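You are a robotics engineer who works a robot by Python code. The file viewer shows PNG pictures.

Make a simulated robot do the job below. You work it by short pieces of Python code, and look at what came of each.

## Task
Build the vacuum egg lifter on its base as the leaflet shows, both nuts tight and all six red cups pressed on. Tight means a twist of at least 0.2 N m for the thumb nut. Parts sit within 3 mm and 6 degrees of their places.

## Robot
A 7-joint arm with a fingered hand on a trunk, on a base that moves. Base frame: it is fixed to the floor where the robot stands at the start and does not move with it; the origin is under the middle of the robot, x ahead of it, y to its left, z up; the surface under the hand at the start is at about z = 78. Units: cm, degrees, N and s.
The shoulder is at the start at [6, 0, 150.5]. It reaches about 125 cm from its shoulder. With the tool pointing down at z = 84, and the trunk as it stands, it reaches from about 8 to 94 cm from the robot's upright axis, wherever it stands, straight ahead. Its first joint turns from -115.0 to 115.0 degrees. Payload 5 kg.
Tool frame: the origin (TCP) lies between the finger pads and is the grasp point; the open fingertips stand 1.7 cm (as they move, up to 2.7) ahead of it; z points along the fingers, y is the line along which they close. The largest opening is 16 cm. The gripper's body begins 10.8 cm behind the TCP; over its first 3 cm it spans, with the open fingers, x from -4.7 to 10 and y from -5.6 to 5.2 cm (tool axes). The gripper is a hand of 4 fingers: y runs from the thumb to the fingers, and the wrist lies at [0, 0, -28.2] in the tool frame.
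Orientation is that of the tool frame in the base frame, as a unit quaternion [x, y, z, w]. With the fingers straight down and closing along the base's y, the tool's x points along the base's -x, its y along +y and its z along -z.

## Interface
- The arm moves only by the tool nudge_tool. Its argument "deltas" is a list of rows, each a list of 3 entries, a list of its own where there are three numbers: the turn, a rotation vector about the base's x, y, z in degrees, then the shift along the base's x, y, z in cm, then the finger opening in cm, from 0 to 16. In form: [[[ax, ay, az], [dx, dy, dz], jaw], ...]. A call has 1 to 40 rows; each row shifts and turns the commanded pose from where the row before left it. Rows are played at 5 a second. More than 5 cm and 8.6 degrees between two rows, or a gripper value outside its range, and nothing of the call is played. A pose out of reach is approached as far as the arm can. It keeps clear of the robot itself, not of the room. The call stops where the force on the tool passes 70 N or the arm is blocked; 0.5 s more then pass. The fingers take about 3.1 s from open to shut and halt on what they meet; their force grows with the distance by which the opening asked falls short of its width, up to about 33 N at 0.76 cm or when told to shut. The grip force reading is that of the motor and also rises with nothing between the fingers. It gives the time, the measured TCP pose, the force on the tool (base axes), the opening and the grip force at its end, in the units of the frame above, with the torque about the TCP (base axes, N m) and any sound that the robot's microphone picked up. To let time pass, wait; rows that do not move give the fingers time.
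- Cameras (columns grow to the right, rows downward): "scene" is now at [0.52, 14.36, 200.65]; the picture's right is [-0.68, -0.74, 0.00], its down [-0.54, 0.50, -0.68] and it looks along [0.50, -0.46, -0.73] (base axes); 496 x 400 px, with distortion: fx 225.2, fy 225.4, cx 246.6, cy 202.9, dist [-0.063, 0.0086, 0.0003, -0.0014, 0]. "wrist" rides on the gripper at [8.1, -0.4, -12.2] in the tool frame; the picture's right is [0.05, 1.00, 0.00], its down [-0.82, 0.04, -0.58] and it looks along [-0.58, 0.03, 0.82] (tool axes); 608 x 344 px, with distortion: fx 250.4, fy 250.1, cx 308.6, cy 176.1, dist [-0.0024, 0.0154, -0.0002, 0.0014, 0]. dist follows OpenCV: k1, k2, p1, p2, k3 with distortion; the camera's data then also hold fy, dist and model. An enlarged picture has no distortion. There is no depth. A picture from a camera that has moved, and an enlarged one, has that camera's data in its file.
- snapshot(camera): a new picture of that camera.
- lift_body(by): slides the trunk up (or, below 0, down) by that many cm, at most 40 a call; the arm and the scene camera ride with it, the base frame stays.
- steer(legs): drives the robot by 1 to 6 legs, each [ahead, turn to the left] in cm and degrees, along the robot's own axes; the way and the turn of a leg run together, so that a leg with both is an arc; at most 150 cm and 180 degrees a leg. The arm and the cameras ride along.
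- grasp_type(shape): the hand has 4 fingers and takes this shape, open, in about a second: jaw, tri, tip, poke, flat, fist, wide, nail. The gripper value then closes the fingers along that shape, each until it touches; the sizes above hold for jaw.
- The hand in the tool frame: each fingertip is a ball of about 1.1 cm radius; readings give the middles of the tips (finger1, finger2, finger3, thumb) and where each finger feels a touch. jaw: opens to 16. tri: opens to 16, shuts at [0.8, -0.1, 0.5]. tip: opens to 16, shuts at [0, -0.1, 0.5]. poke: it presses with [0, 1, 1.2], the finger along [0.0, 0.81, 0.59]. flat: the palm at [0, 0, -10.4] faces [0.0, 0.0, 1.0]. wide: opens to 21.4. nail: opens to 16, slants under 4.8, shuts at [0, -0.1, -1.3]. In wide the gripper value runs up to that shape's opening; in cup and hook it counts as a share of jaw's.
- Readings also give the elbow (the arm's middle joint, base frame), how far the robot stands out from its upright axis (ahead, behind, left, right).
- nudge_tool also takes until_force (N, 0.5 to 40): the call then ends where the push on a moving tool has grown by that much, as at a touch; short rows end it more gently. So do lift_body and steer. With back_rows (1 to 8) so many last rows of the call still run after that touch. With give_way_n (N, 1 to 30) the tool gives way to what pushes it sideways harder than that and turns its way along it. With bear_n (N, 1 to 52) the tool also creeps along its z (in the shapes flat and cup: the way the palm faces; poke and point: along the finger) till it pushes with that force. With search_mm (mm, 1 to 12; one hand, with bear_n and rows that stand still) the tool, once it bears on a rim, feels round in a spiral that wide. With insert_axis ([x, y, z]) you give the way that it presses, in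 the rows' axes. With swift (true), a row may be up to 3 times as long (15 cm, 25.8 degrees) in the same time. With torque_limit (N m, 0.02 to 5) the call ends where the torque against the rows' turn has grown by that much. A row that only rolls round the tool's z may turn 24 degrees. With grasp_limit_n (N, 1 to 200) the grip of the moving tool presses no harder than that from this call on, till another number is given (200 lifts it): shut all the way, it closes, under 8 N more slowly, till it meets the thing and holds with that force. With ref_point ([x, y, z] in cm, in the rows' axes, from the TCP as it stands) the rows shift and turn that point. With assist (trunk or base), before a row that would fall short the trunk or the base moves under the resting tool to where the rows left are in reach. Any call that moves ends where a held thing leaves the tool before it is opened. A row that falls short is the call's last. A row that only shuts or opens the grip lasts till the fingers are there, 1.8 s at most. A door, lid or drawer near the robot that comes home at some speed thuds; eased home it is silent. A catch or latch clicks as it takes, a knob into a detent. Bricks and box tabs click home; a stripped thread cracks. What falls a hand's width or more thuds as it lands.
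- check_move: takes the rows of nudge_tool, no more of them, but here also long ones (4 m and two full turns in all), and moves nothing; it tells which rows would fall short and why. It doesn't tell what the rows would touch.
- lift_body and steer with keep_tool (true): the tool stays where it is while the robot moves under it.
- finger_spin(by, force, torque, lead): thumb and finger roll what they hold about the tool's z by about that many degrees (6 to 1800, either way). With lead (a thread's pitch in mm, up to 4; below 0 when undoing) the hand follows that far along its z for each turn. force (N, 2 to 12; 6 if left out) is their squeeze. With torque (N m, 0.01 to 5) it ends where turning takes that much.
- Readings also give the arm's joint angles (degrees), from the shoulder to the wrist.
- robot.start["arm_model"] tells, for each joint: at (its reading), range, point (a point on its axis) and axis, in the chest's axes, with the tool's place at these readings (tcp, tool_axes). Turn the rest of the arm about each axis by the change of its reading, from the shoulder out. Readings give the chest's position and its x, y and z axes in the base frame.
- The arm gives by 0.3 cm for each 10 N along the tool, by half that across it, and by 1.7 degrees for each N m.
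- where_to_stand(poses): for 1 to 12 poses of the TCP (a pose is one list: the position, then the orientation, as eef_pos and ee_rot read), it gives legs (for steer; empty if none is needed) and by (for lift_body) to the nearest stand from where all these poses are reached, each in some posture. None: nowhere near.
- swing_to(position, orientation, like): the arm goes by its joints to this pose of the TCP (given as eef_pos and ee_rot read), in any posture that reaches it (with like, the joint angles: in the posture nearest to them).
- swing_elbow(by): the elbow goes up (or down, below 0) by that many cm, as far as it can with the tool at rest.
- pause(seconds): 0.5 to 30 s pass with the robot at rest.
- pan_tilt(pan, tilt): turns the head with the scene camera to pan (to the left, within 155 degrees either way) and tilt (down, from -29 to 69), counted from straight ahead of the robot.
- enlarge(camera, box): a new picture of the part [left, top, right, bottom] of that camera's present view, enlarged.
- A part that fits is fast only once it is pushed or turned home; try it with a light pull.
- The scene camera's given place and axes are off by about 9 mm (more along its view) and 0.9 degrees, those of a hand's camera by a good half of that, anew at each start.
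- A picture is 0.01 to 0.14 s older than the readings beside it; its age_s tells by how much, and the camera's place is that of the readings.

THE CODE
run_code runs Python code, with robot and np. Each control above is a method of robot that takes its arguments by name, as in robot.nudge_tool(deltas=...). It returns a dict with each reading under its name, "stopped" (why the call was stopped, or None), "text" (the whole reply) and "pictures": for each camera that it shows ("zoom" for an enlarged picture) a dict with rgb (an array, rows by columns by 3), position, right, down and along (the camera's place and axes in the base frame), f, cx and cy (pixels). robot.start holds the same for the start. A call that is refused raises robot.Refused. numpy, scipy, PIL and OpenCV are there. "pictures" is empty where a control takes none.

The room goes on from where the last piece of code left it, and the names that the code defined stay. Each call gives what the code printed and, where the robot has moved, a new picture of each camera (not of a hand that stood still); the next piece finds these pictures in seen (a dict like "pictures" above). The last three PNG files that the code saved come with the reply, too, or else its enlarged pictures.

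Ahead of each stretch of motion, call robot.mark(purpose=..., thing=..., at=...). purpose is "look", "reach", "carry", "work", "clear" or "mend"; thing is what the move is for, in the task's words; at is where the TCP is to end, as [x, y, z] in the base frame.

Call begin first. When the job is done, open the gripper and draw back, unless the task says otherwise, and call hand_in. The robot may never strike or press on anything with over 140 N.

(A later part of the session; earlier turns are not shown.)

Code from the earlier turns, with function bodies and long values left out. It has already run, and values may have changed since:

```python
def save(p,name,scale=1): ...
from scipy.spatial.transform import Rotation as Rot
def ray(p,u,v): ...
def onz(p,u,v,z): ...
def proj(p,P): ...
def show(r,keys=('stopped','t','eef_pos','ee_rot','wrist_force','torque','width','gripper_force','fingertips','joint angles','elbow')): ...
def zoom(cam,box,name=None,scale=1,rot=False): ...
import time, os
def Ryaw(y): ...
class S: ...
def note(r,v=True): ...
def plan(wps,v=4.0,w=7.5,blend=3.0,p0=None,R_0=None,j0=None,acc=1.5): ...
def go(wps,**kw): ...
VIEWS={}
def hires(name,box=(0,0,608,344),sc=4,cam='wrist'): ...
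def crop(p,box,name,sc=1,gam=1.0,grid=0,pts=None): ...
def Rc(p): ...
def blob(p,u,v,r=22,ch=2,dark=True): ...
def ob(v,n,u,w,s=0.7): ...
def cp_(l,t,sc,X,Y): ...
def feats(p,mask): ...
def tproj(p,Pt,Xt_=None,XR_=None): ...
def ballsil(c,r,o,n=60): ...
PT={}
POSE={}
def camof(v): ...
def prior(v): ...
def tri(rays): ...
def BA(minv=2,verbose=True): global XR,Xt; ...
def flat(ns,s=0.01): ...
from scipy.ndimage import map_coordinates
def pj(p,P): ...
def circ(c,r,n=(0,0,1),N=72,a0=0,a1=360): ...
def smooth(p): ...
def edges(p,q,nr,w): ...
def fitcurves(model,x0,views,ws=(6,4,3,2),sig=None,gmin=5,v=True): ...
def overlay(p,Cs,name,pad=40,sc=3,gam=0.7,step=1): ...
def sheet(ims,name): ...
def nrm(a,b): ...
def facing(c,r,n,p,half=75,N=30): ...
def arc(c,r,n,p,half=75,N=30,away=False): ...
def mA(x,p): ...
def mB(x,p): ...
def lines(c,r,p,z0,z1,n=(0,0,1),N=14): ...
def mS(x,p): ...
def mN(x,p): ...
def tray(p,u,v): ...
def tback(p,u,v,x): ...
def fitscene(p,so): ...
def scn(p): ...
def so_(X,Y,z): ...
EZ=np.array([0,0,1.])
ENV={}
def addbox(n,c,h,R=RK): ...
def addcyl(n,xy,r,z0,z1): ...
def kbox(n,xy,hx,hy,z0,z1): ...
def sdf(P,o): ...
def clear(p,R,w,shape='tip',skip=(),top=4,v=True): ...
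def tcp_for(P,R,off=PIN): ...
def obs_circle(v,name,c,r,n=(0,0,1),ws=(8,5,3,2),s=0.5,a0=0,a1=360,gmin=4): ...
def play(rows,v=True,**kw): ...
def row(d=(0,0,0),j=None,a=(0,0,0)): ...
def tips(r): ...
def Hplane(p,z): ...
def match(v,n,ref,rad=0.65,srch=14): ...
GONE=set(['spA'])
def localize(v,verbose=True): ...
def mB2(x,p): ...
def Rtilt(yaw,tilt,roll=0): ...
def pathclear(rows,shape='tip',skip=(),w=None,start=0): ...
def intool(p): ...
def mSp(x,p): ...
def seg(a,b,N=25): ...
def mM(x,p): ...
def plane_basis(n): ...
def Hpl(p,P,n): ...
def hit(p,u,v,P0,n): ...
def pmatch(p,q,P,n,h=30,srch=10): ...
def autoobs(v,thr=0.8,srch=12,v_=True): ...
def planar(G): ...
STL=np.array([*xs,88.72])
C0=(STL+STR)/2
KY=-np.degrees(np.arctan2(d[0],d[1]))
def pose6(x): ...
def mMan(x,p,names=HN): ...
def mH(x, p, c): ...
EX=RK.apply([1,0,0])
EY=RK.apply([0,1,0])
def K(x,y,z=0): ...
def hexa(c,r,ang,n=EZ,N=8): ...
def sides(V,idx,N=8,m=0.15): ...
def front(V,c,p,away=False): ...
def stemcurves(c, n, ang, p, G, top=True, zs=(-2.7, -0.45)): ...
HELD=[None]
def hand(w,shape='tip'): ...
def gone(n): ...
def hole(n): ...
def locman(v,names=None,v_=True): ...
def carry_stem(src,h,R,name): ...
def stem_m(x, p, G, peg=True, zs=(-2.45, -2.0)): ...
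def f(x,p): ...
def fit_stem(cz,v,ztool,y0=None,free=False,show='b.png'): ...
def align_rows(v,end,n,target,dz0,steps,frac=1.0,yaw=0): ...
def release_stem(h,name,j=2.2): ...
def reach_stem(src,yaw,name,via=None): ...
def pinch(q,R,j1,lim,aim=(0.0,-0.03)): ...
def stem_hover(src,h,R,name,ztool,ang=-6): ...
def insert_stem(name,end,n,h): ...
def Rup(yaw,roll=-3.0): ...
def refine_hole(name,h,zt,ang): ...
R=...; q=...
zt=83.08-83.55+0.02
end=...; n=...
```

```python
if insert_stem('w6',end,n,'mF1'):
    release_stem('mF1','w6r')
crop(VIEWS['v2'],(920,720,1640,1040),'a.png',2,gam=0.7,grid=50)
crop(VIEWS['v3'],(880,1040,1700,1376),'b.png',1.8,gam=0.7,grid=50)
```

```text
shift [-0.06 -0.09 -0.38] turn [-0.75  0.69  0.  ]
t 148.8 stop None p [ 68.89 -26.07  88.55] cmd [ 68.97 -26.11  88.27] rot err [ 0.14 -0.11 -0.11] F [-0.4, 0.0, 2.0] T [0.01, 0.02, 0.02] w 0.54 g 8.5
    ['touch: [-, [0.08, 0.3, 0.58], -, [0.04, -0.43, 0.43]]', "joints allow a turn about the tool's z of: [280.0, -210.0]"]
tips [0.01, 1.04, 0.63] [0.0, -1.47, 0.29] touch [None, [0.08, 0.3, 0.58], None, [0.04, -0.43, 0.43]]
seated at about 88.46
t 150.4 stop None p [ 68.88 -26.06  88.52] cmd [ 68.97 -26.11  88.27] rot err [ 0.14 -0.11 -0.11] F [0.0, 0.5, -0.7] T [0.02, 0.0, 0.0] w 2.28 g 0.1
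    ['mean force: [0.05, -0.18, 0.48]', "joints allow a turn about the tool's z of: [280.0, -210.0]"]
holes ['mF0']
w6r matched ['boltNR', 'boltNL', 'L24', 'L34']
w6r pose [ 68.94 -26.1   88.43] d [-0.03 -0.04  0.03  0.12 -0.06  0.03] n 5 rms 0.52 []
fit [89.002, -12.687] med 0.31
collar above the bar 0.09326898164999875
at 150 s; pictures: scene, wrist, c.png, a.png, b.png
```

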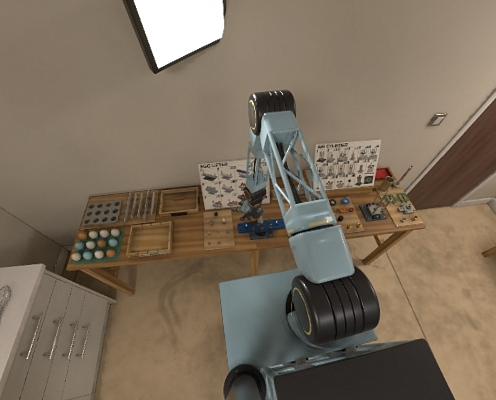

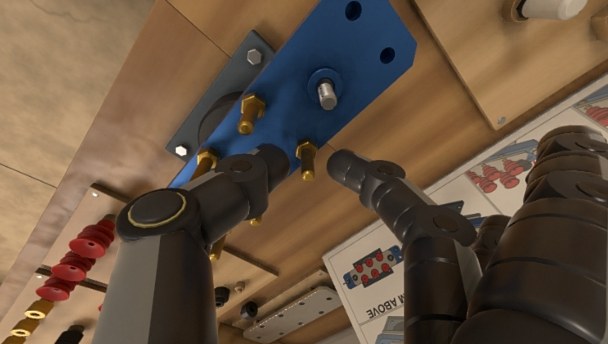

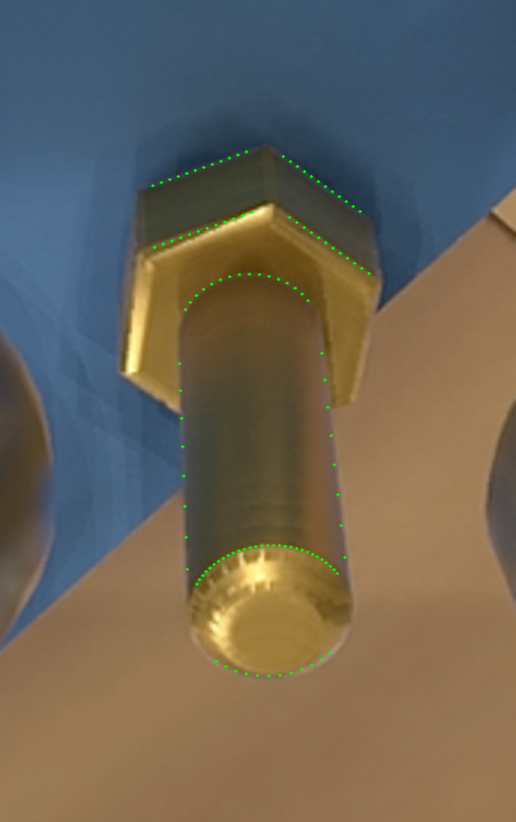

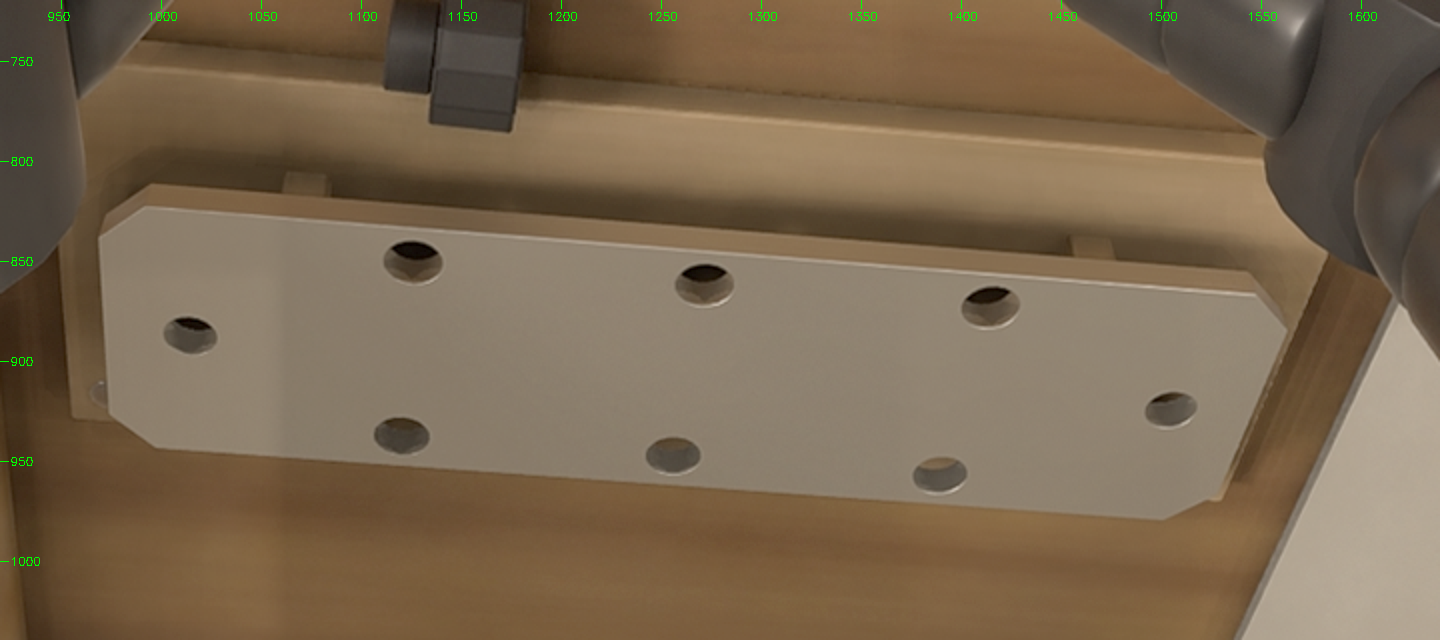

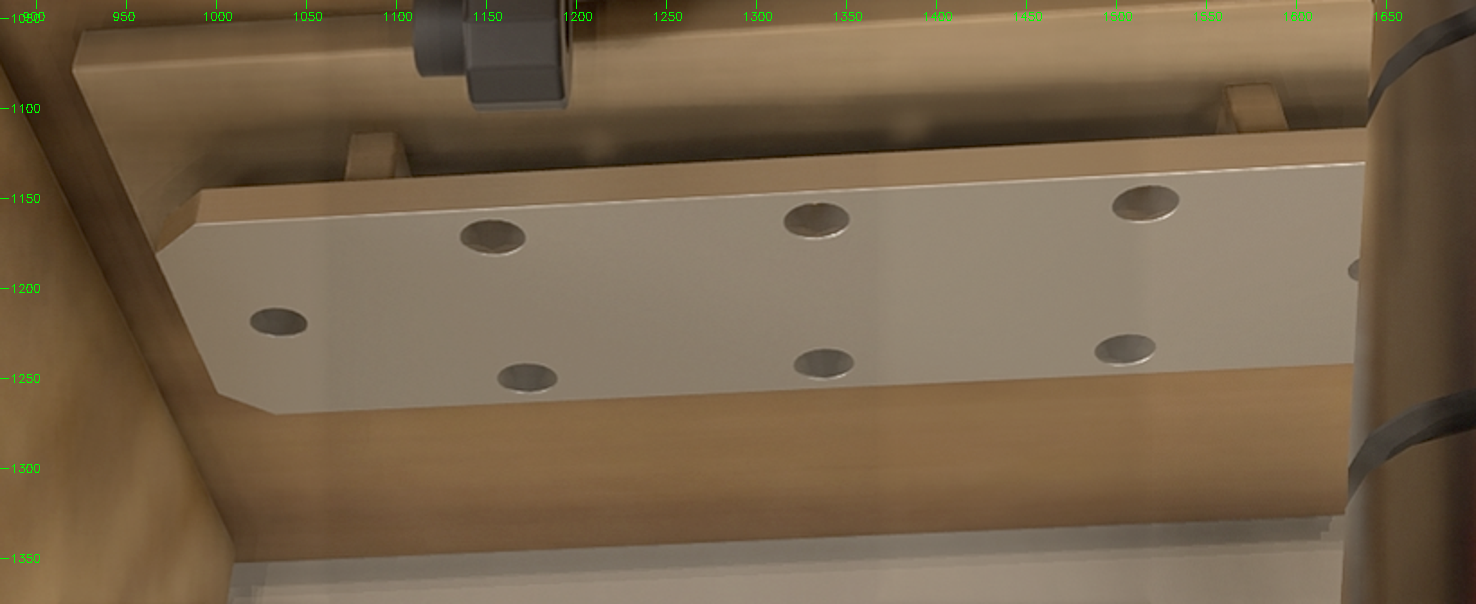

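```python
c2,c3=camof('v2'),camof('v3')
PL=[(-2.2,5,0),(-2.2,0,0),(-2.2,-5,0),(2.2,5,0),(2.2,0,0),(2.2,-5,0),(0,-8.8,0),(0,8.8,0)]
a=tri([(c2['position'],ray(c2,*cp_(920,720,2,704,285))),(c3['position'],ray(c3,*cp_(880,1040,1.8,816,220)))]); print(a)
def mPl(x,p):
    t,R=pose6([x[0],x[1],x[2],0,0,x[3]]); k=8 if p['name']=='v2' else 7
    return [t+R.apply(circ(q,x[4],N=24)) for q in PL[:k]]+[t+R.apply(seg([-x[5],-9,0],[-x[5],8,0])),t+R.apply(seg([x[5],-9,0],[x[5],8,0])),t+R.apply(seg([-x[5],-9,-x[6]],[-x[5],8,-x[6]])),t+R.apply(seg([-1.8,-x[7],0],[1.8,-x[7],0],8))]
xp=fitcurves(mPl,[*(a+2.2*EX),KY,0.48,3.0,0.6,11.5],[c2,c3],ws=(8,5,3,2),gmin=3)
overlay(c2,mPl(xp,c2),'a.png',sc=2)
PC=np.array(xp[:3]); PY=xp[3]
# nut B
print('nutB',tri([(c2['position'],ray(c2,1158,745)),(camof('v5')['position'],ray(camof('v5'),1325,1170))]))
```

```text
[ 88.54 -54.82  80.58]
fit [90.716, -54.946, 80.587, -3.167, 0.484, 3.027, 0.544, 11.277] med 0.23
nutB [ 84.91 -58.87  78.97]
at 150 s; pictures: a.png
```

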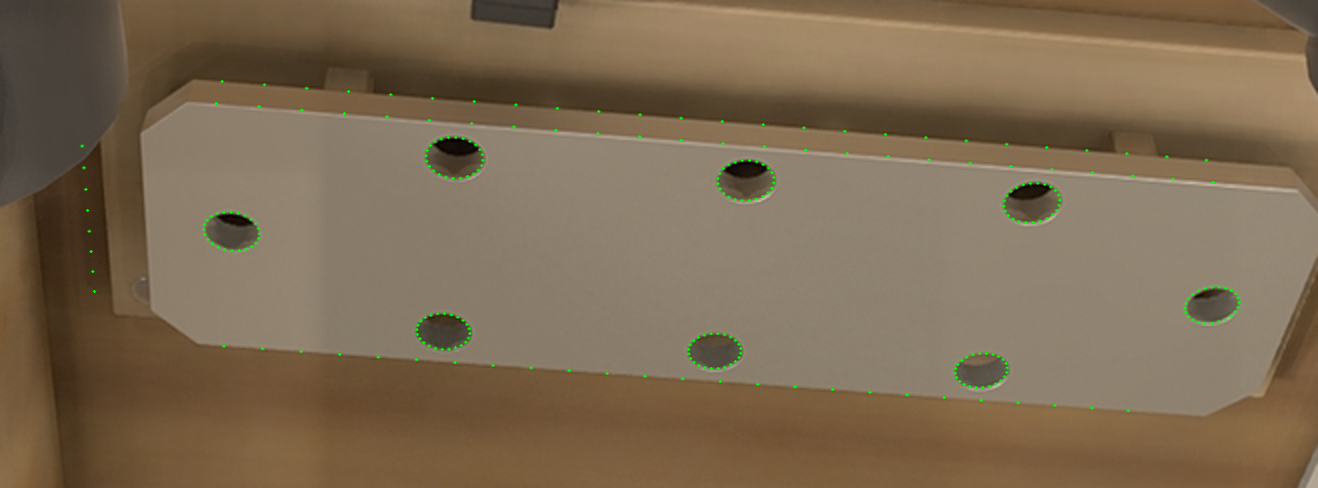

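```python
kbox('plate',PC,3,10.3,80,80.6); kbox('nutB',(84.9,-58.7),1.3,1.15,78,80.55)
RP=Ryaw(-90+PY); gP=np.array([*PC[:2],80.85])
robot.mark(purpose='clear',thing='brass stem',at=(S.cp+[0,0,4.5]).tolist())
rows0=plan([(S.cp+[0,0,4.6],None,2.4)],v=2.5,acc=1.0)
rows=plan([(gP+[-8,6,13],RP,8.5),(gP+[0,0,7],None,7.2),(gP+[0,0,3],None,7.2)],p0=S.cp+[0,0,4.6],j0=16,v=3.2,acc=1.0)
print(robot.check_move(deltas=rows0+rows+[row((0,0,-3),j=7.2)])['text'])
clear(gP,RP,7.2,'jaw',skip=('plate','pboard'),top=6)
r=play(rows0)
r=robot.grasp_type(shape='jaw'); S.jaw=16.0; note(r)
robot.mark(purpose='reach',thing='grey plate',at=gP.tolist())
if pathclear(rows,'jaw')>0.5:
    r=play(rows); print(r['fingertips'],r['joint angles'])
    p=hires('p1'); autoobs('p1'); c=localize('p1')
    crop(p,(0,0,2432,1376),'a.png',0.6,grid=100,pts=pj(c,np.vstack([PT[n] for n in PT if n not in GONE]+mPl(xp,c))))
```

```text
every row is in reach
fingertips at the last pose, as now bent (base frame): [[103.2, -52.7, 82.3], [92.7, -55.1, 80.3], [102.7, -58.7, 82.2], [88.2, -54.9, 80.5]]
[(1.2, 'f1', 'table'), (1.2, 'f2', 'table'), (1.2, 'f3', 'table'), (1.25, 'th', 'table'), (1.69, 'th', 'nutB'), (2.57, 'th', 'rboard')]
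t 151.6 stop None p [ 68.76 -26.1   92.99] cmd [ 68.94 -26.1   93.03] rot err [ 0.14 -0.11 -0.11] F [0.2, -0.2, 0.1] T [-0.01, -0.01, 0.0] w 2.39 g 0.0
    ["joints allow a turn about the tool's z of: [280.0, -210.0]"]
t 152.5 stop None p [ 68.76 -26.09  92.98] cmd [ 68.94 -26.1   93.03] rot err [ 0.14 -0.11 -0.11] F [0.7, 0.2, 0.6] T [-0.04, 0.01, 0.02] w 15.99 g 0.0
path clearance [(2.1, 16, ('f1', 'plate')), (2.1, 16, ('f2', 'plate')), (2.1, 16, ('f3', 'plate')), (2.17, 16, ('th', 'plate')), (2.51, 2, ('th', 'SmN3'))]
t 156.4 stop None p [ 90.68 -54.96  83.87] cmd [ 90.72 -54.95  83.85] rot err [-0.08  0.08 -0.07] F [-0.3, -0.2, -1.2] T [0.02, 0.01, 0.01] w 7.15 g 0.0
    ["joints allow a turn about the tool's z of: [210.0, -180.0]"]
[[2.95, 4.68, 0.57], [0.04, 4.53, 0.63], [-2.94, 4.56, 0.67], [-0.01, -4.81, 0.39]] [18.8, 92.1, 4.3, 48.1, -6.9, 40.1, -10.6]
p1 matched []
no points
at 156 s; pictures: scene, wrist, a.png
```

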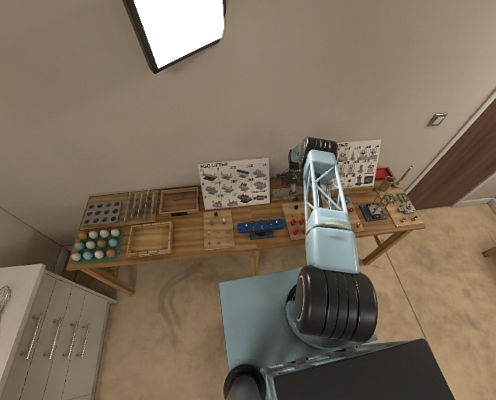

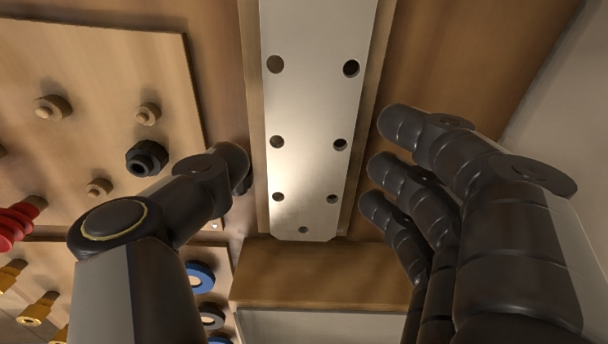

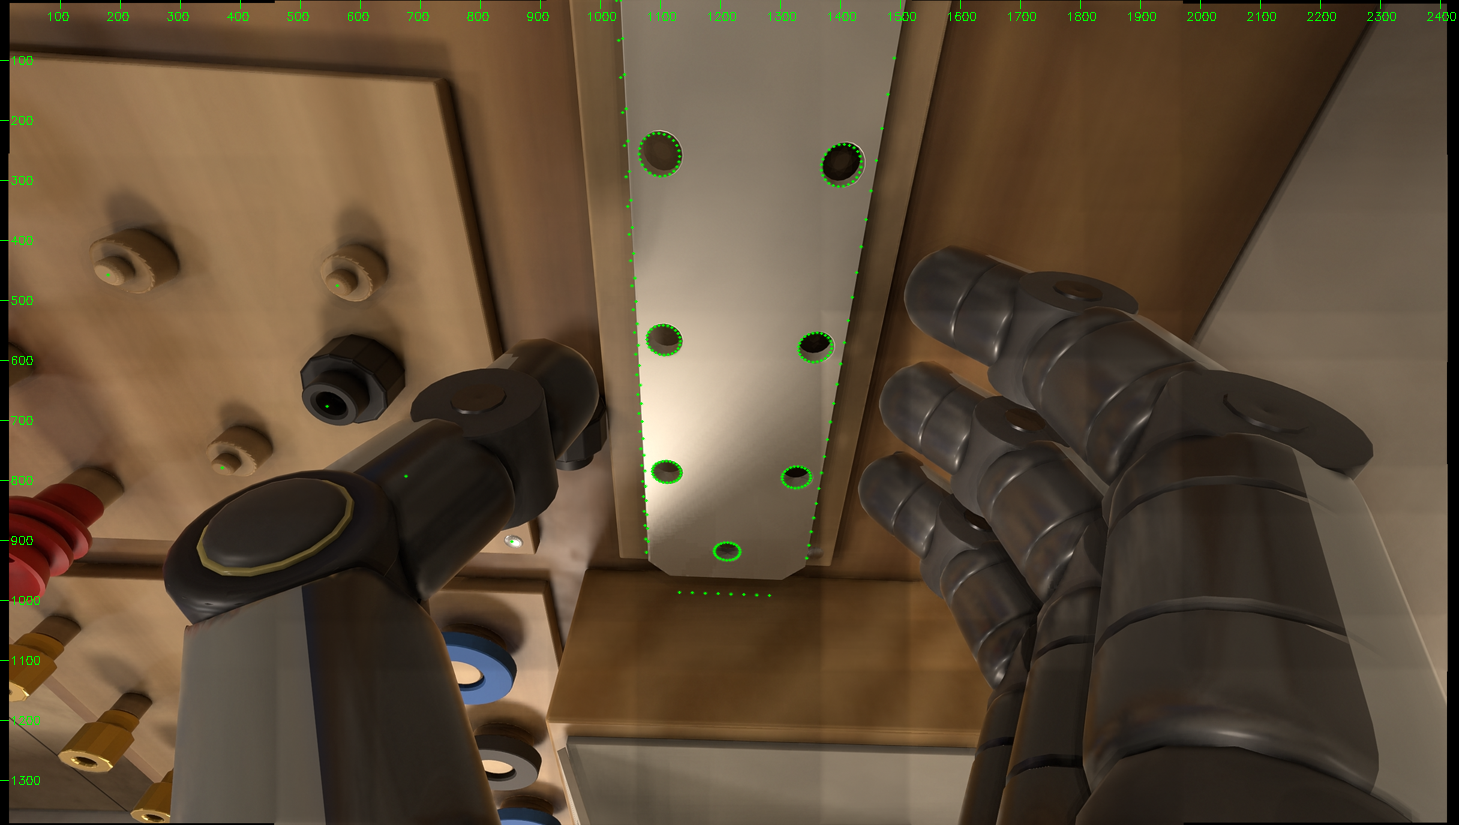

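```python
def mPl6(x,p,hs=range(7)):
    t,R=pose6(x); return [t+R.apply(circ(PL[i],x[6],N=30)) for i in hs]+[t+R.apply(seg([-3.02,-9,0],[-3.02,7,0],30)),t+R.apply(seg([3.02,-9,0],[3.02,7,0],30))]
c=camof('p1'); x=fitcurves(mPl6,[*PC,0,0,PY,0.49],[c],ws=(8,5,3,2),gmin=3)
t,R=POSE['p1']; print('plate in tool',R.inv().apply(x[:3]-t))
d=np.array(x[:3])-t; S.cp=t.copy(); dz=d[2]+0.22; print(d,dz)
rows=[row((d[0]*.6,d[1]*.6,-0.8),a=(0,0,(x[5]-PY)*0.5)),row((d[0]*.4,d[1]*.4,-1.0),a=(0,0,(x[5]-PY)*0.5)),row((0,0,-0.6)),row((0,0,(dz+2.4)*0.6)),row((0,0,(dz+2.4)*0.4))]
r=play(rows,until_force=3); tips(r)
if not r['stopped']:
    r=play([row(j=6.4),row(j=0)],grasp_limit_n=15); tips(r)
    p=hires('p2'); POSE['p2']=prior('p2'); c=camof('p2'); t,R=POSE['p2']
    x=fitcurves(mPl6,[*(t+R.apply([0,0,0.22])),0,0,PY,0.49],[c],ws=(14,8,5,3,2),gmin=3); print('plate in tool',R.inv().apply(x[:3]-t))
    overlay(c,mPl6(x,c),'a.png',sc=1,pad=100)
```

```text
fit [90.744, -54.932, 80.621, -0.075, 0.026, -3.242, 0.509] med 0.38
plate in tool [ 0.05 -0.    3.22]
[-0.    0.05 -3.22] -2.9955433569947574
t 158.1 stop None p [ 90.75 -55.14  80.7 ] cmd [ 90.74 -54.93  80.84] rot err [-0.08  0.08  0.  ] F [0.4, 0.2, 0.0] T [0.0, 0.0, 0.04] w 7.17 g 0.1
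    ["joints allow a turn about the tool's z of: [200.0, -180.0]"]
tips [0.04, 4.53, 0.63] [-0.01, -4.81, 0.39] touch None
t 159.9 stop None p [ 90.74 -55.14  80.69] cmd [ 90.74 -54.93  80.84] rot err [-0.08  0.08  0.  ] F [0.7, 0.2, 0.2] T [-0.02, -0.02, -0.02] w 5.51 g 14.8
    ['mean force: [-0.2, 0.05, 0.16]', 'touch: [[2.98, 3.0, 0.66], [0.04, 3.03, 0.57], [-2.97, 2.97, 0.6], [-0.06, -3.03, 0.46]]', "joints allow a turn about the tool's z of: [200.0, -180.0]"]
tips [-0.01, 3.77, 0.56] [-0.05, -4.01, 0.32] touch [[2.98, 3.0, 0.66], [0.04, 3.03, 0.57], [-2.97, 2.97, 0.6], [-0.06, -3.03, 0.46]]
fit [90.738, -54.998, 80.6, -0.006, 0.097, -3.087, 0.512] med 0.47
plate in tool [ 0.02 -0.04  0.19]
at 160 s; pictures: scene, wrist, a.png
```

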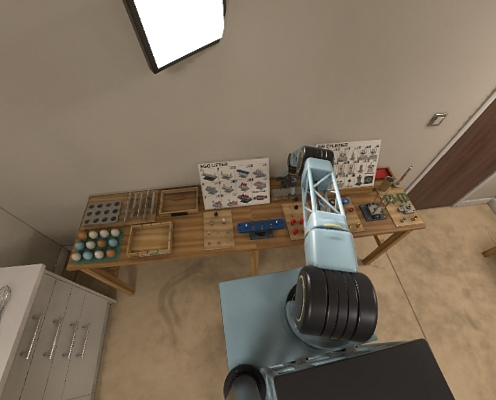

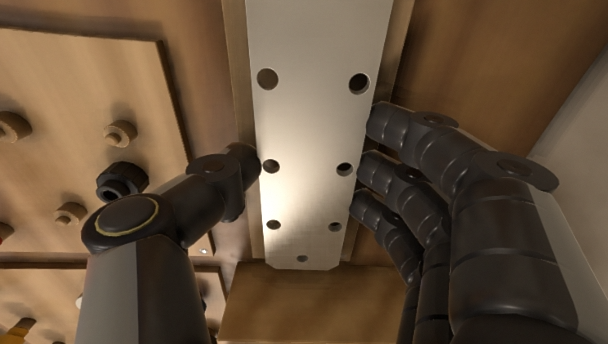

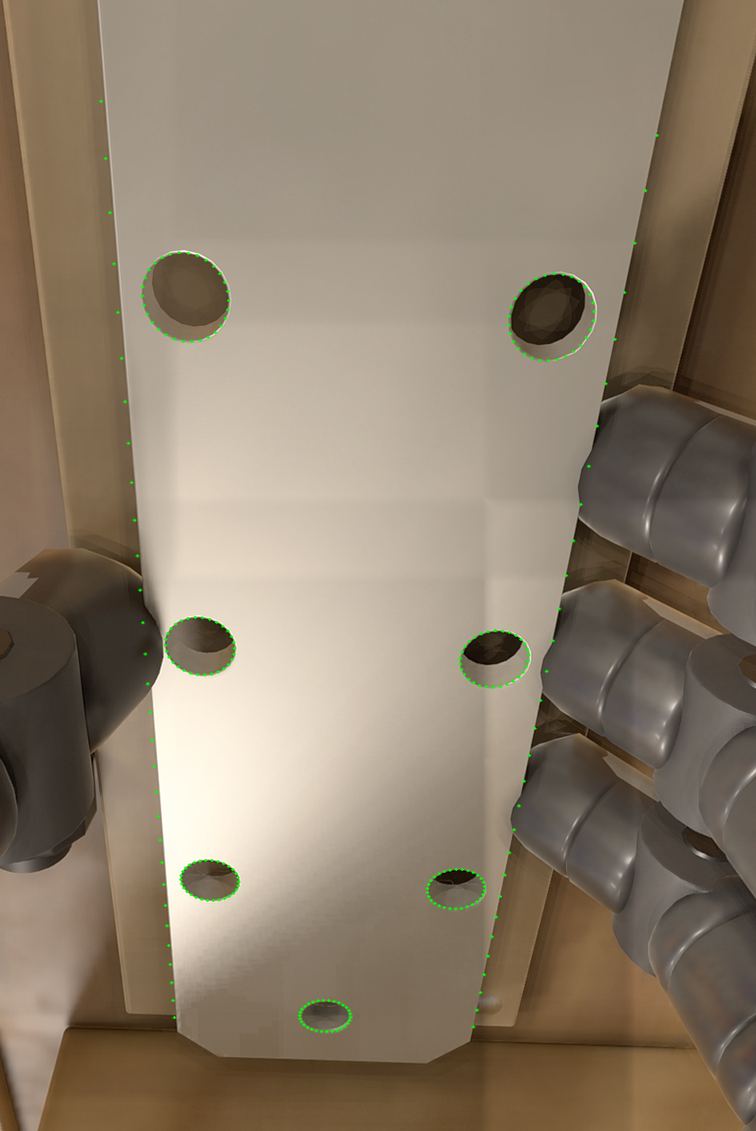

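```python
del ENV['plate']
HELD[0]=np.array([(a,b,0.5,0.35) for a in np.linspace(-10,10,15) for b in (-2.7,0,2.7)])
RB_=Ryaw(-90+KY); tgt=np.array([*C0[:2],90.7])
robot.mark(purpose='carry',thing='grey plate',at=(tgt-[0,0,3.6]).tolist())
rows=plan([(S.cp+[0,0,3],None,0),(S.cp+[-7,0,11.5],None,0),(tgt+[4,-7,2.2],RB_,0),(tgt+[0,0,1.2],None,0),(tgt,None,0)],v=3,acc=0.6,blend=3)
if pathclear(rows,'jaw',w=5.8,start=2,skip=('pboard',))>0.5:
    r=play(rows); tips(r); print(r['joint angles'])
    p=hires('p3'); locman('p3'); autoobs('p3'); c=localize('p3'); t,R=POSE['p3']
    x=fitcurves(mPl6,[*(t+R.apply([0,0,0.2])),0,0,KY,0.51],[c],ws=(14,8,5,3,2),gmin=3); print('plate in tool',R.inv().apply(x[:3]-t))
    crop(p,(0,0,2432,1376),'a.png',0.6,grid=100,pts=pj(c,np.vstack([PT[n] for n in PT if n not in GONE]+mPl6(x,c))))
```

```text
path clearance [(0.77, 19, ('f2', 'SmF2')), (0.83, 19, ('th', 'SmN2')), (0.9, 19, ('held', 'SmF2')), (0.9, 19, ('held', 'SmN2')), (0.99, 19, ('held', 'SmF1'))]
t 164.2 stop None p [ 66.3  -31.01  90.64] cmd [ 66.5  -31.08  90.7 ] rot err [-0.16  0.   -0.07] F [0.6, -0.3, -2.1] T [-0.01, -0.02, -0.02] w 5.52 g 14.5
    ['touch: [[3.06, 2.97, 0.58], [0.0, 2.97, 0.65], [-2.97, 3.0, 0.54], [-0.02, -3.05, 0.39]]', "joints allow a turn about the tool's z of: [240.0, -250.0]"]
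tips [-0.01, 3.77, 0.56] [-0.05, -4.01, 0.32] touch [[3.06, 2.97, 0.58], [0.0, 2.97, 0.65], [-2.97, 3.0, 0.54], [-0.02, -3.05, 0.39]]
[0.0, 68.8, -0.1, 108.4, -0.7, 2.8, 3.6]
holes []
p3 matched ['nutA', 'pegN2', 'pegS2', 'L2', 'L15', 'L17', 'L25', 'L31', 'L37', 'riv0', 'riv1']
p3 pose [ 66.4  -31.05  90.68] d [-0.04  0.    0.02 -0.    0.08  0.05] n 11 rms 0.3 []
fit [66.366, -31.017, 90.451, 0.065, 0.338, -3.135, 0.509] med 0.42
plate in tool [ 0.03 -0.04  0.23]
at 164 s; pictures: scene, wrist, a.png
```

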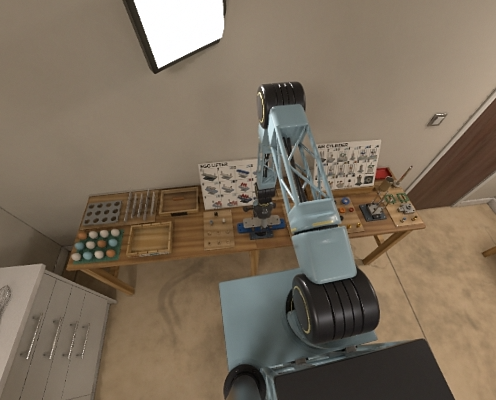

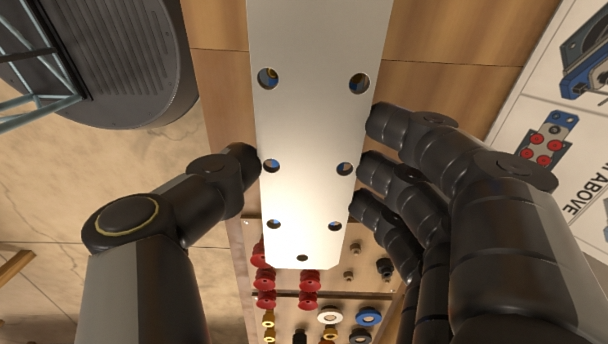

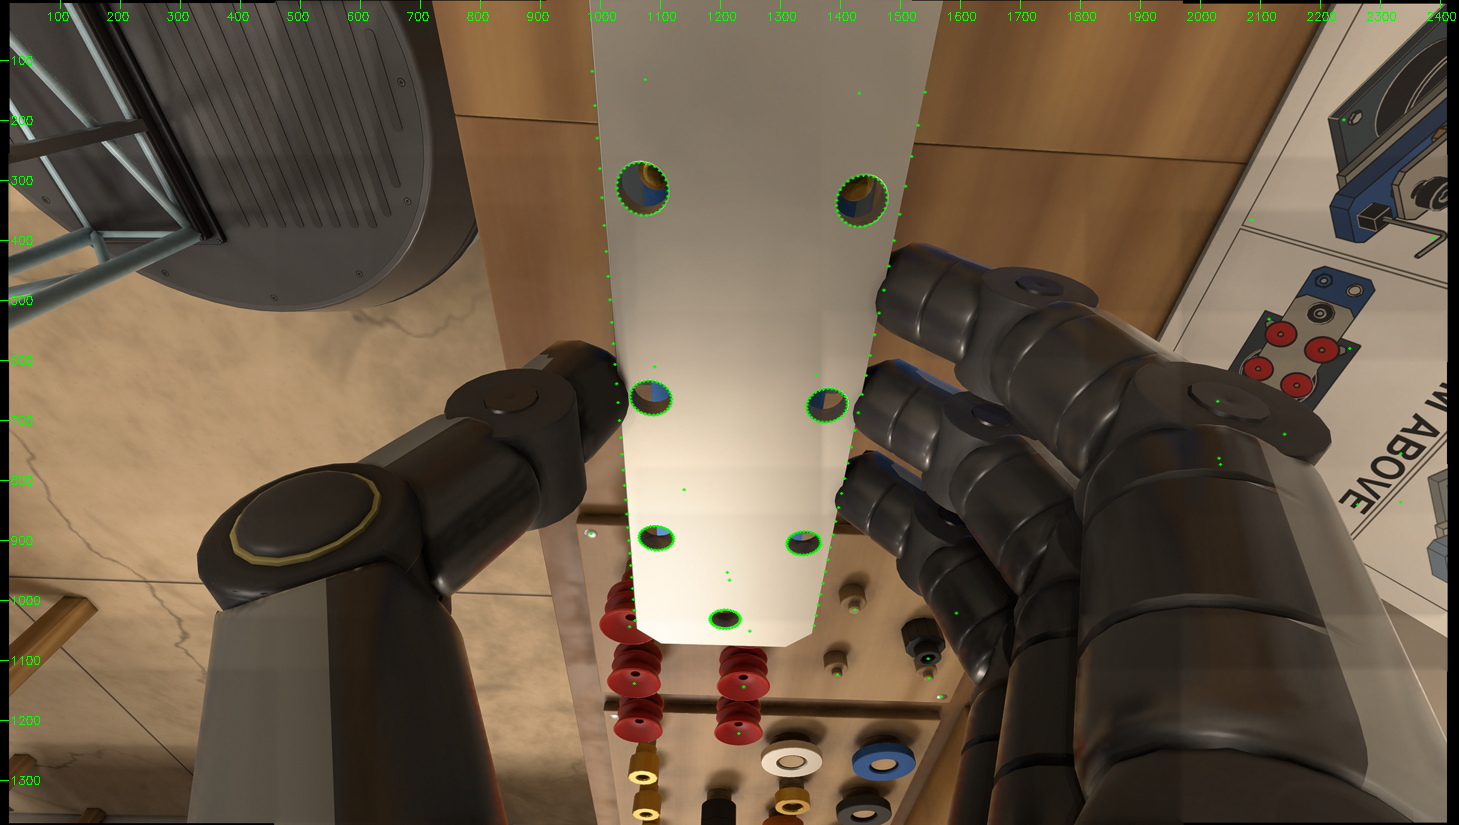

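```python
S.cp=POSE['p3'][0].copy(); d=C0-np.array(x[:3])
rows=[row((d[0],d[1],-0.35)),row((0,0,-0.3)),row((0,0,-0.2)),row((0,0,-0.2)),row((0,0,-0.25))]+[row((0,0,-0.45))]*4+[row((0,0,-0.2))]+[row((0,0,-0.1))]*6
r=play(rows,until_force=5); tips(r)
p=hires('p4'); autoobs('p4'); c=localize('p4'); t,R=POSE['p4']
x=fitcurves(mPl6,[*(t+R.apply([0.03,-0.04,0.23])),0,0,KY,0.51],[c],ws=(8,5,3,2),gmin=3); print('plate in tool',R.inv().apply(x[:3]-t))
crop(p,(700,0,1800,1376),'a.png',0.9,gam=0.9)
```

```text
t 168.2 stop stopped in row 16: the force on the tool changed by as much as was asked; the commanded pose now lies on the row's line, as far along as the tool got p [ 66.46 -31.11  87.19] cmd [ 66.46 -31.11  87.19] rot err [-0.08 -0.08 -0.07] F [-1.4, -0.6, -0.9] T [-0.02, 0.01, -0.02] w 5.5 g 15.4
    ['touch: [[3.02, 2.98, 0.58], [0.0, 3.0, 0.61], [-3.0, 3.02, 0.59], [0.04, -3.0, 0.45]]', "joints allow a turn about the tool's z of: [240.0, -250.0]", "stopped in row 16: the force on the tool changed by as much as was asked; the commanded pose now lies on the row's line, as far along as the tool got"]
tips [-0.01, 3.77, 0.56] [-0.05, -4.01, 0.32] touch [[3.02, 2.98, 0.58], [0.0, 3.0, 0.61], [-3.0, 3.02, 0.59], [0.04, -3.0, 0.45]]
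p4 matched ['nutA', 'pegN2', 'pegS2', 'L16', 'L17', 'L31', 'riv0', 'riv1']
p4 pose [ 66.57 -31.13  87.13] d [ 0.05  0.01 -0.04  0.    0.04  0.08] n 8 rms 0.45 []
fit [66.52, -31.104, 86.906, -0.143, 0.238, -3.116, 0.514] med 0.36
plate in tool [ 0.02 -0.05  0.23]
at 168 s; pictures: scene, wrist, a.png
```

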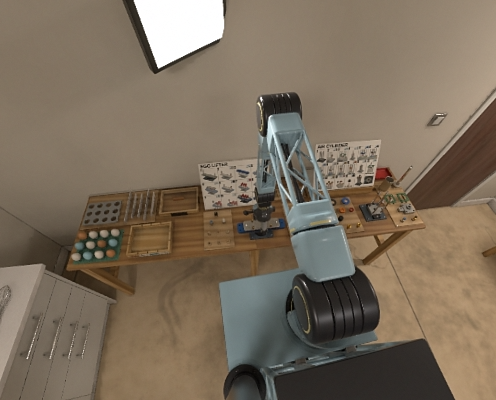

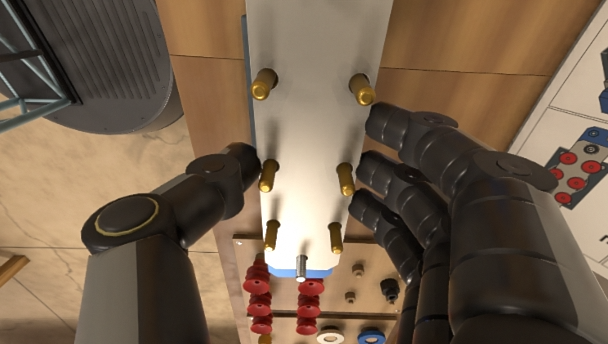

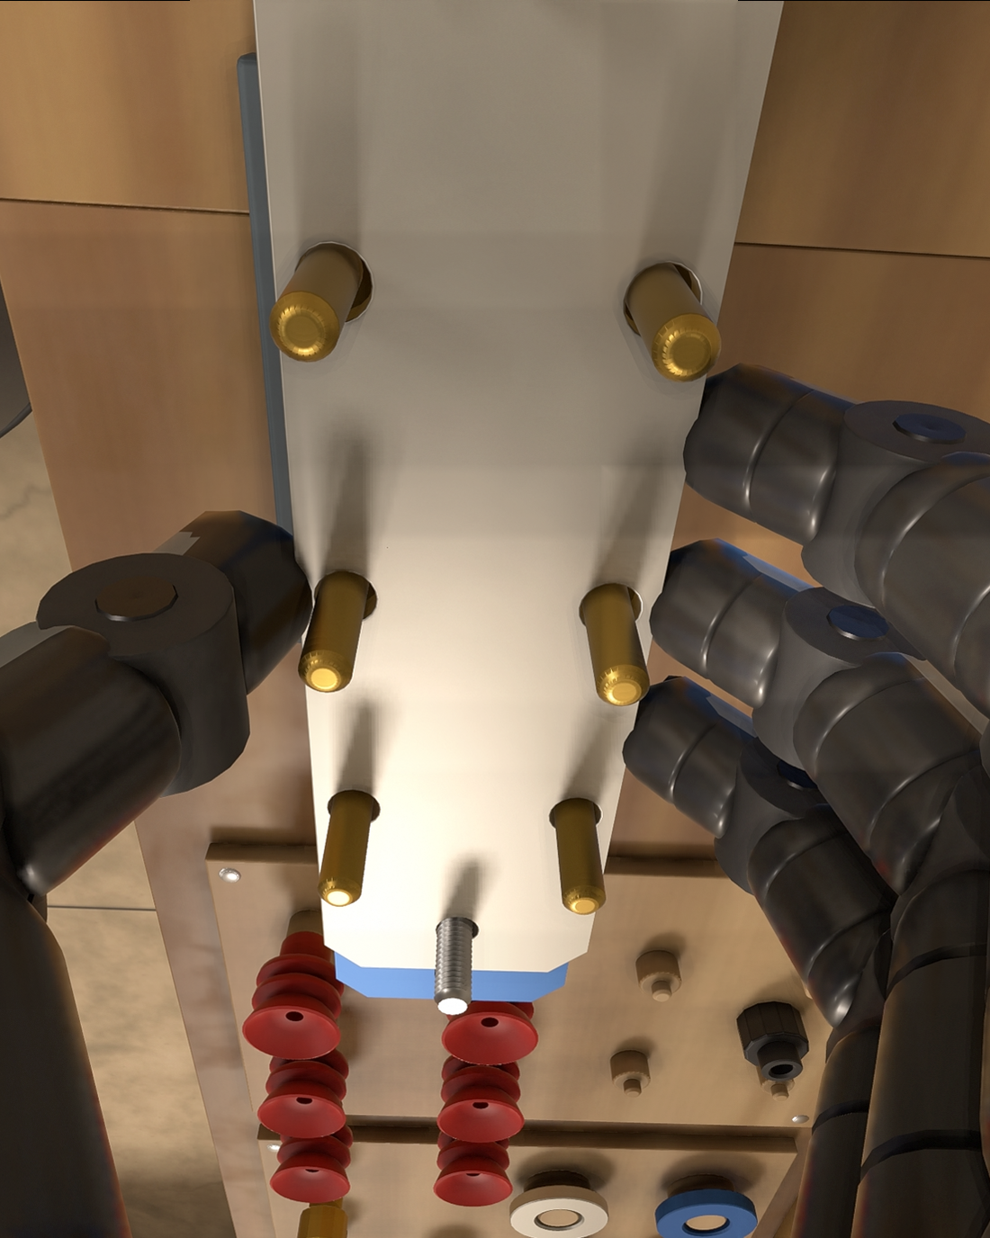

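```python
def nutframe(ax,spin):
    ax=np.array(ax,float)/np.linalg.norm(ax); ref=EZ if abs(ax[2])<0.7 else np.array([1.,0,0]); a=ref-ax*(ref@ax); a/=np.linalg.norm(a); b=np.cross(ax,a)
    t=np.radians(spin+15+30*np.arange(12)); return np.outer(np.cos(t),a)+np.outer(np.sin(t),b)
def nut_m(c,ax,spin,p,lock,N=6):
    """c: centre of the head, ax: toward the boss. visible edges of the 12-sided head and the boss"""
    c=np.array(c,float); ax=np.array(ax,float)/np.linalg.norm(ax); U=nutframe(ax,spin); out=[]
    key=p['name']
    if key not in lock:
        d=p['position']-c; d/=np.linalg.norm(d); Fn=(U+np.roll(U,-1,0)); Fn/=np.linalg.norm(Fn,axis=1)[:,None]
        lock[key]=(Fn@d,ax@d)
    fv,av=lock[key]
    for s in (1,-1):
        V=c+s*0.68*ax+1.29*U; facevis=s*av>0.12
        idx=[i for i in range(12) if fv[i]>0.15 or (facevis and s==-1) or (facevis and s==1 and abs(fv[i])<0.45)]
        if s==1 and av>0.12: pass
        out+=sides(V,idx,N,0.2)
    for i in range(12):
        if (fv[i]>0)!=(fv[i-1]>0): out.append(seg(c+1.3*U[i]-0.55*ax,c+1.3*U[i]+0.55*ax,10))
    if av>0.12: out+=[circ(c+1.47*ax,0.79,ax,36),circ(c+1.42*ax,0.43,ax,24)]
    elif av>-0.45: out+=[arc(c+1.47*ax,0.8,ax,p,70,20)]
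    if av<-0.25: out+=[circ(c-0.66*ax,0.42,ax,24)]
    return out
lock={}; vs=[camof(v) for v in ('v1','v2','v3','v5')]
axB=lambda y: Rot.from_euler('z',y,degrees=True).apply([0,-1,0])
xb=fitcurves(lambda x,p:nut_m(x[:3],axB(x[3]),x[4],p,lock),[84.75,-58.55,79.28,-3,0],vs,ws=(10,7,5,3,2),gmin=3)
sheet([overlay(p,nut_m(xb[:3],axB(xb[3]),xb[4],p,lock),None,sc=2.6,pad=18,gam=0.5) for p in vs],'a.png')
lockA={}; vs=[camof(v) for v in ('v1','v2','v3','v5','p1')]
xa=fitcurves(lambda x,p:nut_m(x[:3],EZ,x[3],p,lockA),[78.21,-56.84,79.5,12],vs[:4],ws=(6,4,3,2),gmin=3)
sheet([overlay(p,nut_m(xa[:3],EZ,xa[3],p,lockA),None,sc=2.0,pad=10,gam=0.35) for p in vs],'b.png')
c=camof('v2')
print('right board edge',onz(c,1200,688,78.8),'plate board edge',onz(c,1300,773,78.8),onz(c,1300,762,78.0))
# thread pitch
c9=camof('v9'); zs=np.arange(86.9,88.5,0.005); d=c9['position']-STL; d[2]=0; d/=np.linalg.norm(d)
q=pj(c9,np.array([[*(STL[:2]+0.4*d[:2]),z] for z in zs])); I=map_coordinates(c9['rgb'].astype(float).mean(2),[q[:,1],q[:,0]],order=1); I-=np.convolve(I,np.ones(41)/41,'same'); I=I[25:-25]
F=np.abs(np.fft.rfft(I*np.hanning(len(I)),8192)); fr=np.fft.rfftfreq(8192,0.005); k=np.argmax(F*(fr>3)); print('pitch cm',1/fr[k])
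```

```text
fit [84.684, -58.815, 79.27, -5.274, -14.662] med 0.46
fit [78.248, -56.851, 79.52, 12.507] med 0.5
right board edge [ 82.62 -57.53  78.8 ] plate board edge [ 86.   -53.98  78.8 ] [ 86.16 -53.92  78.  ]
pitch cm 0.1256441717791411
at 168 s; pictures: a.png, b.png
```

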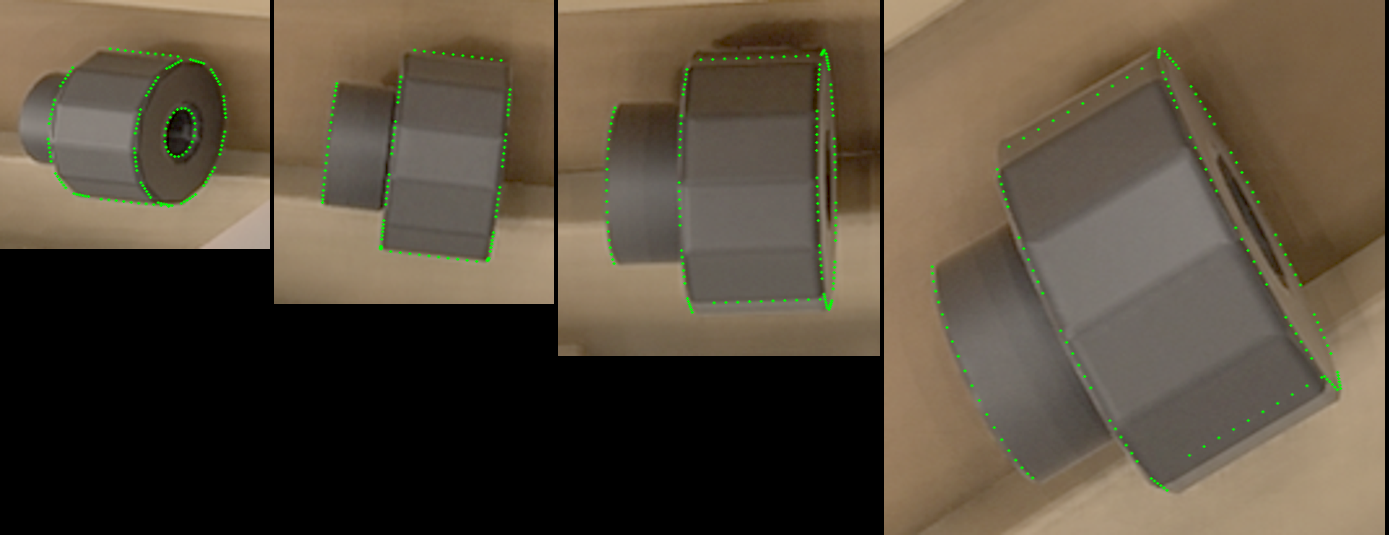

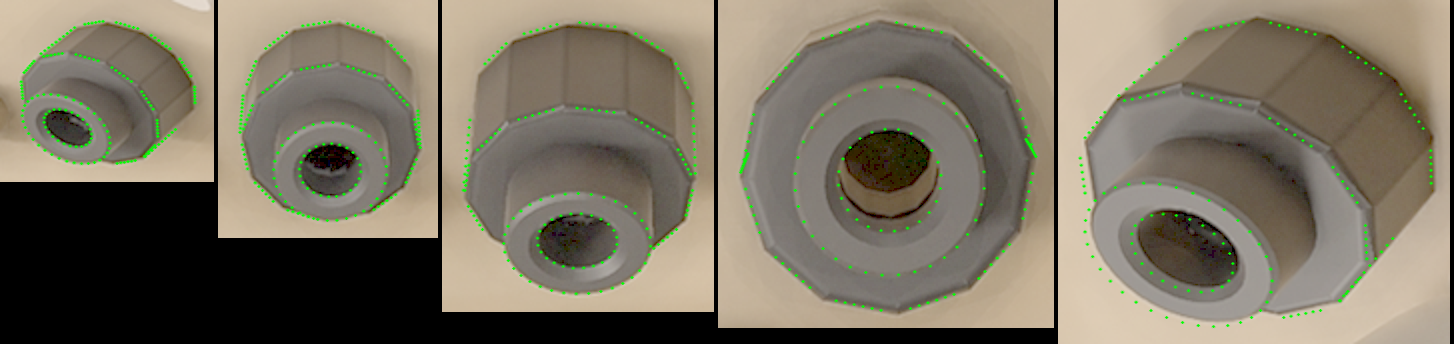

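```python
HELD[0]=None; ZM=85.5
kbox('mani',C0,3.0,13.8,83.7,ZM); kbox('gplate',C0,3.0,10.3,86.3,86.9)
kbox('rboard',(69.75,-56.5),12.9,8.7,78,78.8); kbox('pboard',(90.6,-55),4.6,11.8,78,78.8)
for i,s in enumerate((-1,1)): kbox('rail%d'%i,PC+s*6.7*EY,3.1,0.45,78.8,80.0)
def Rl(yaw,lam,roll=0): return Rtilt(yaw,-lam,roll)
NB=np.array(xb[:3]); 
for lam in (20,25,30,35):
    R=Rl(-94,lam); g=tcp_for([NB[0],NB[1]+0.1,80.25],R,[0,-0.05,0.5]); print(lam,g,end=' '); clear(g,R,3.8,'tip',skip=('nutB',),top=7)
SPL=K(0,12.4,ZM); SPR=K(0,-12.4,ZM)
for yaw in (-93,-60,-30,0,-130):
    R=Rl(yaw,-60); g=tcp_for(SPL+[0,0,1.6],R,[0,0,0.5]); print('left end',yaw,end=' '); clear(g,R,3.6,'hold',top=5)
R=Rl(-93,-60); g=tcp_for(SPR+[0,0,1.5],R,[0,0,0.5]); print('right end',end=' '); clear(g,R,3.6,'hold',top=5)
R=Rl(-93,30); g=tcp_for(SPR+[0,0,1.5],R,[0,0,0.5]); print('right end',end=' '); clear(g,R,3.6,'hold',top=5)
```

```text
20 [ 84.75 -58.55  80.72] [(0.31, 'f2', 'pboard'), (0.34, 'th', 'rboard'), (0.95, 'th', 'nutAb'), (0.97, 'th', 'nutA'), (1.03, 'f2', 'rail0'), (1.11, 'f2', 'table'), (1.14, 'th', 'table')]
25 [ 84.75 -58.51  80.7 ] [(0.31, 'f2', 'pboard'), (0.34, 'th', 'rboard'), (0.87, 'th', 'nutAb'), (0.91, 'th', 'nutA'), (1.02, 'f2', 'rail0'), (1.11, 'f2', 'table'), (1.14, 'th', 'table')]
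30 [ 84.75 -58.47  80.68] [(0.31, 'f2', 'pboard'), (0.34, 'th', 'rboard'), (0.79, 'th', 'nutAb'), (0.85, 'th', 'nutA'), (1.01, 'f2', 'rail0'), (1.11, 'f2', 'table'), (1.14, 'th', 'table')]
35 [ 84.75 -58.43  80.66] [(0.32, 'f2', 'pboard'), (0.33, 'th', 'rboard'), (0.71, 'th', 'nutAb'), (0.79, 'th', 'nutA'), (0.94, 'f1', 'table'), (1.0, 'f2', 'rail0'), (1.12, 'f2', 'table')]
left end -93 [(0.03, 'th', 'gplate'), (0.25, 'palm', 'SmN2'), (0.28, 'palm', 'SmF2'), (0.36, 'f2', 'gplate'), (0.39, 'f3', 'SmF2')]
left end -60 [(-0.82, 'th', 'SmN1'), (-0.77, 'th', 'gplate'), (0.36, 'th', 'stL'), (0.45, 'th', 'mani'), (0.5, 'palm', 'SmF2')]
left end -30 [(-1.25, 'th', 'stL'), (-0.95, 'th', 'gplate'), (-0.77, 'th', 'SmF1'), (-0.14, 'th', 'bossL'), (0.45, 'th', 'mani')]
left end 0 [(-0.95, 'th', 'gplate'), (-0.95, 'th', 'stL'), (-0.3, 'th', 'bossL'), (0.45, 'th', 'mani'), (0.5, 'wrist', 'leaflet')]
left end -130 [(-1.36, 'f3h', 'gplate'), (-0.92, 'f3', 'gplate'), (-0.72, 'f2', 'gplate'), (-0.62, 'f2', 'SmF1'), (-0.45, 'f3', 'SmN2')]
right end [(0.35, 'th', 'mani'), (0.4, 'f2', 'mani'), (0.95, 'f2', 'gplate'), (1.01, 'th', 'gplate'), (2.57, 'f2', 'bossR')]
right end [(0.36, 'f2', 'mani'), (0.39, 'th', 'mani'), (0.62, 'th', 'gplate'), (0.79, 'f2', 'gplate'), (2.55, 'th', 'bossR')]
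at 168 s; pictures: none, as the robot has not moved
```

```python
robot.mark(purpose='clear',thing='grey plate',at=(S.cp+[0,0,5]).tolist())
S.cp=POSE['p4'][0].copy()
r=robot.grasp_type(shape='tip'); S.jaw=16.0; note(r)
RN=Rl(-94.5,30); gN=tcp_for([NB[0],NB[1]+0.1,80.25],RN,[0,-0.05,0.5])
robot.mark(purpose='reach',thing='thumb nut',at=gN.tolist())
rows=plan([(S.cp+[0,0,5.5],None,13),(gN+[-6,7,12],RN,5),(gN+[0,0.5,6],None,3.8),(gN+[0,0,2.2],None,3.8)],v=3.0,acc=0.9)
print(robot.check_move(deltas=rows+[row((0,0,-2.3),j=3.8)])['text'])
if pathclear(rows,'tip',start=0)>0.5:
    r=play(rows); print(r['fingertips'],r['joint angles'])
    p=hires('n1'); autoobs('n1'); c=localize('n1'); lock={}
    crop(p,(0,0,2432,1376),'a.png',0.6,grid=100,pts=pj(c,np.vstack([PT[n] for n in PT if n not in GONE]+nut_m(NB,axB(xb[3]),xb[4],c,lock))))
    crop(p,(900,400,1550,850),'b.png',2,gam=0.55,grid=50,pts=pj(c,np.vstack(nut_m(NB,axB(xb[3]),xb[4],c,lock))))
```

```text
t 169.1 stop None p [ 66.5  -31.15  87.08] cmd [ 66.57 -31.13  87.13] rot err [-0.08 -0.08 -0.07] F [-0.1, 0.5, -0.1] T [0.03, -0.02, 0.04] w 15.9 g 0.0
every row is in reach
fingertips at the last pose, as now bent (base frame): [[96.5, -56.4, 79.8], [93.5, -59.5, 80.0], [96.1, -61.6, 82.8], [75.7, -58.0, 80.0]]
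path clearance [(1.32, 17, ('f2', 'nutB')), (1.59, 17, ('th', 'nutB')), (2.06, 17, ('f2', 'rail0')), (2.11, 17, ('th', 'nutAb')), (2.12, 5, ('th', 'SmN3'))]
t 173.2 stop None p [ 84.68 -58.45  82.89] cmd [ 84.75 -58.47  82.88] rot err [ 0.13 -0.06 -0.1 ] F [-0.7, 0.1, -0.2] T [-0.01, -0.01, 0.0] w 3.71 g 0.0
    ["joints allow a turn about the tool's z of: [190.0, -220.0]"]
[[2.99, 12.15, -1.16], [-0.01, 2.93, 0.6], [-3.02, 12.4, -1.54], [0.01, -3.11, 0.34]] [-5.5, 94.7, -28.7, 61.3, -1.3, 29.5, 12.2]
n1 matched []
no points
at 173 s; pictures: scene, wrist, a.png, b.png
```

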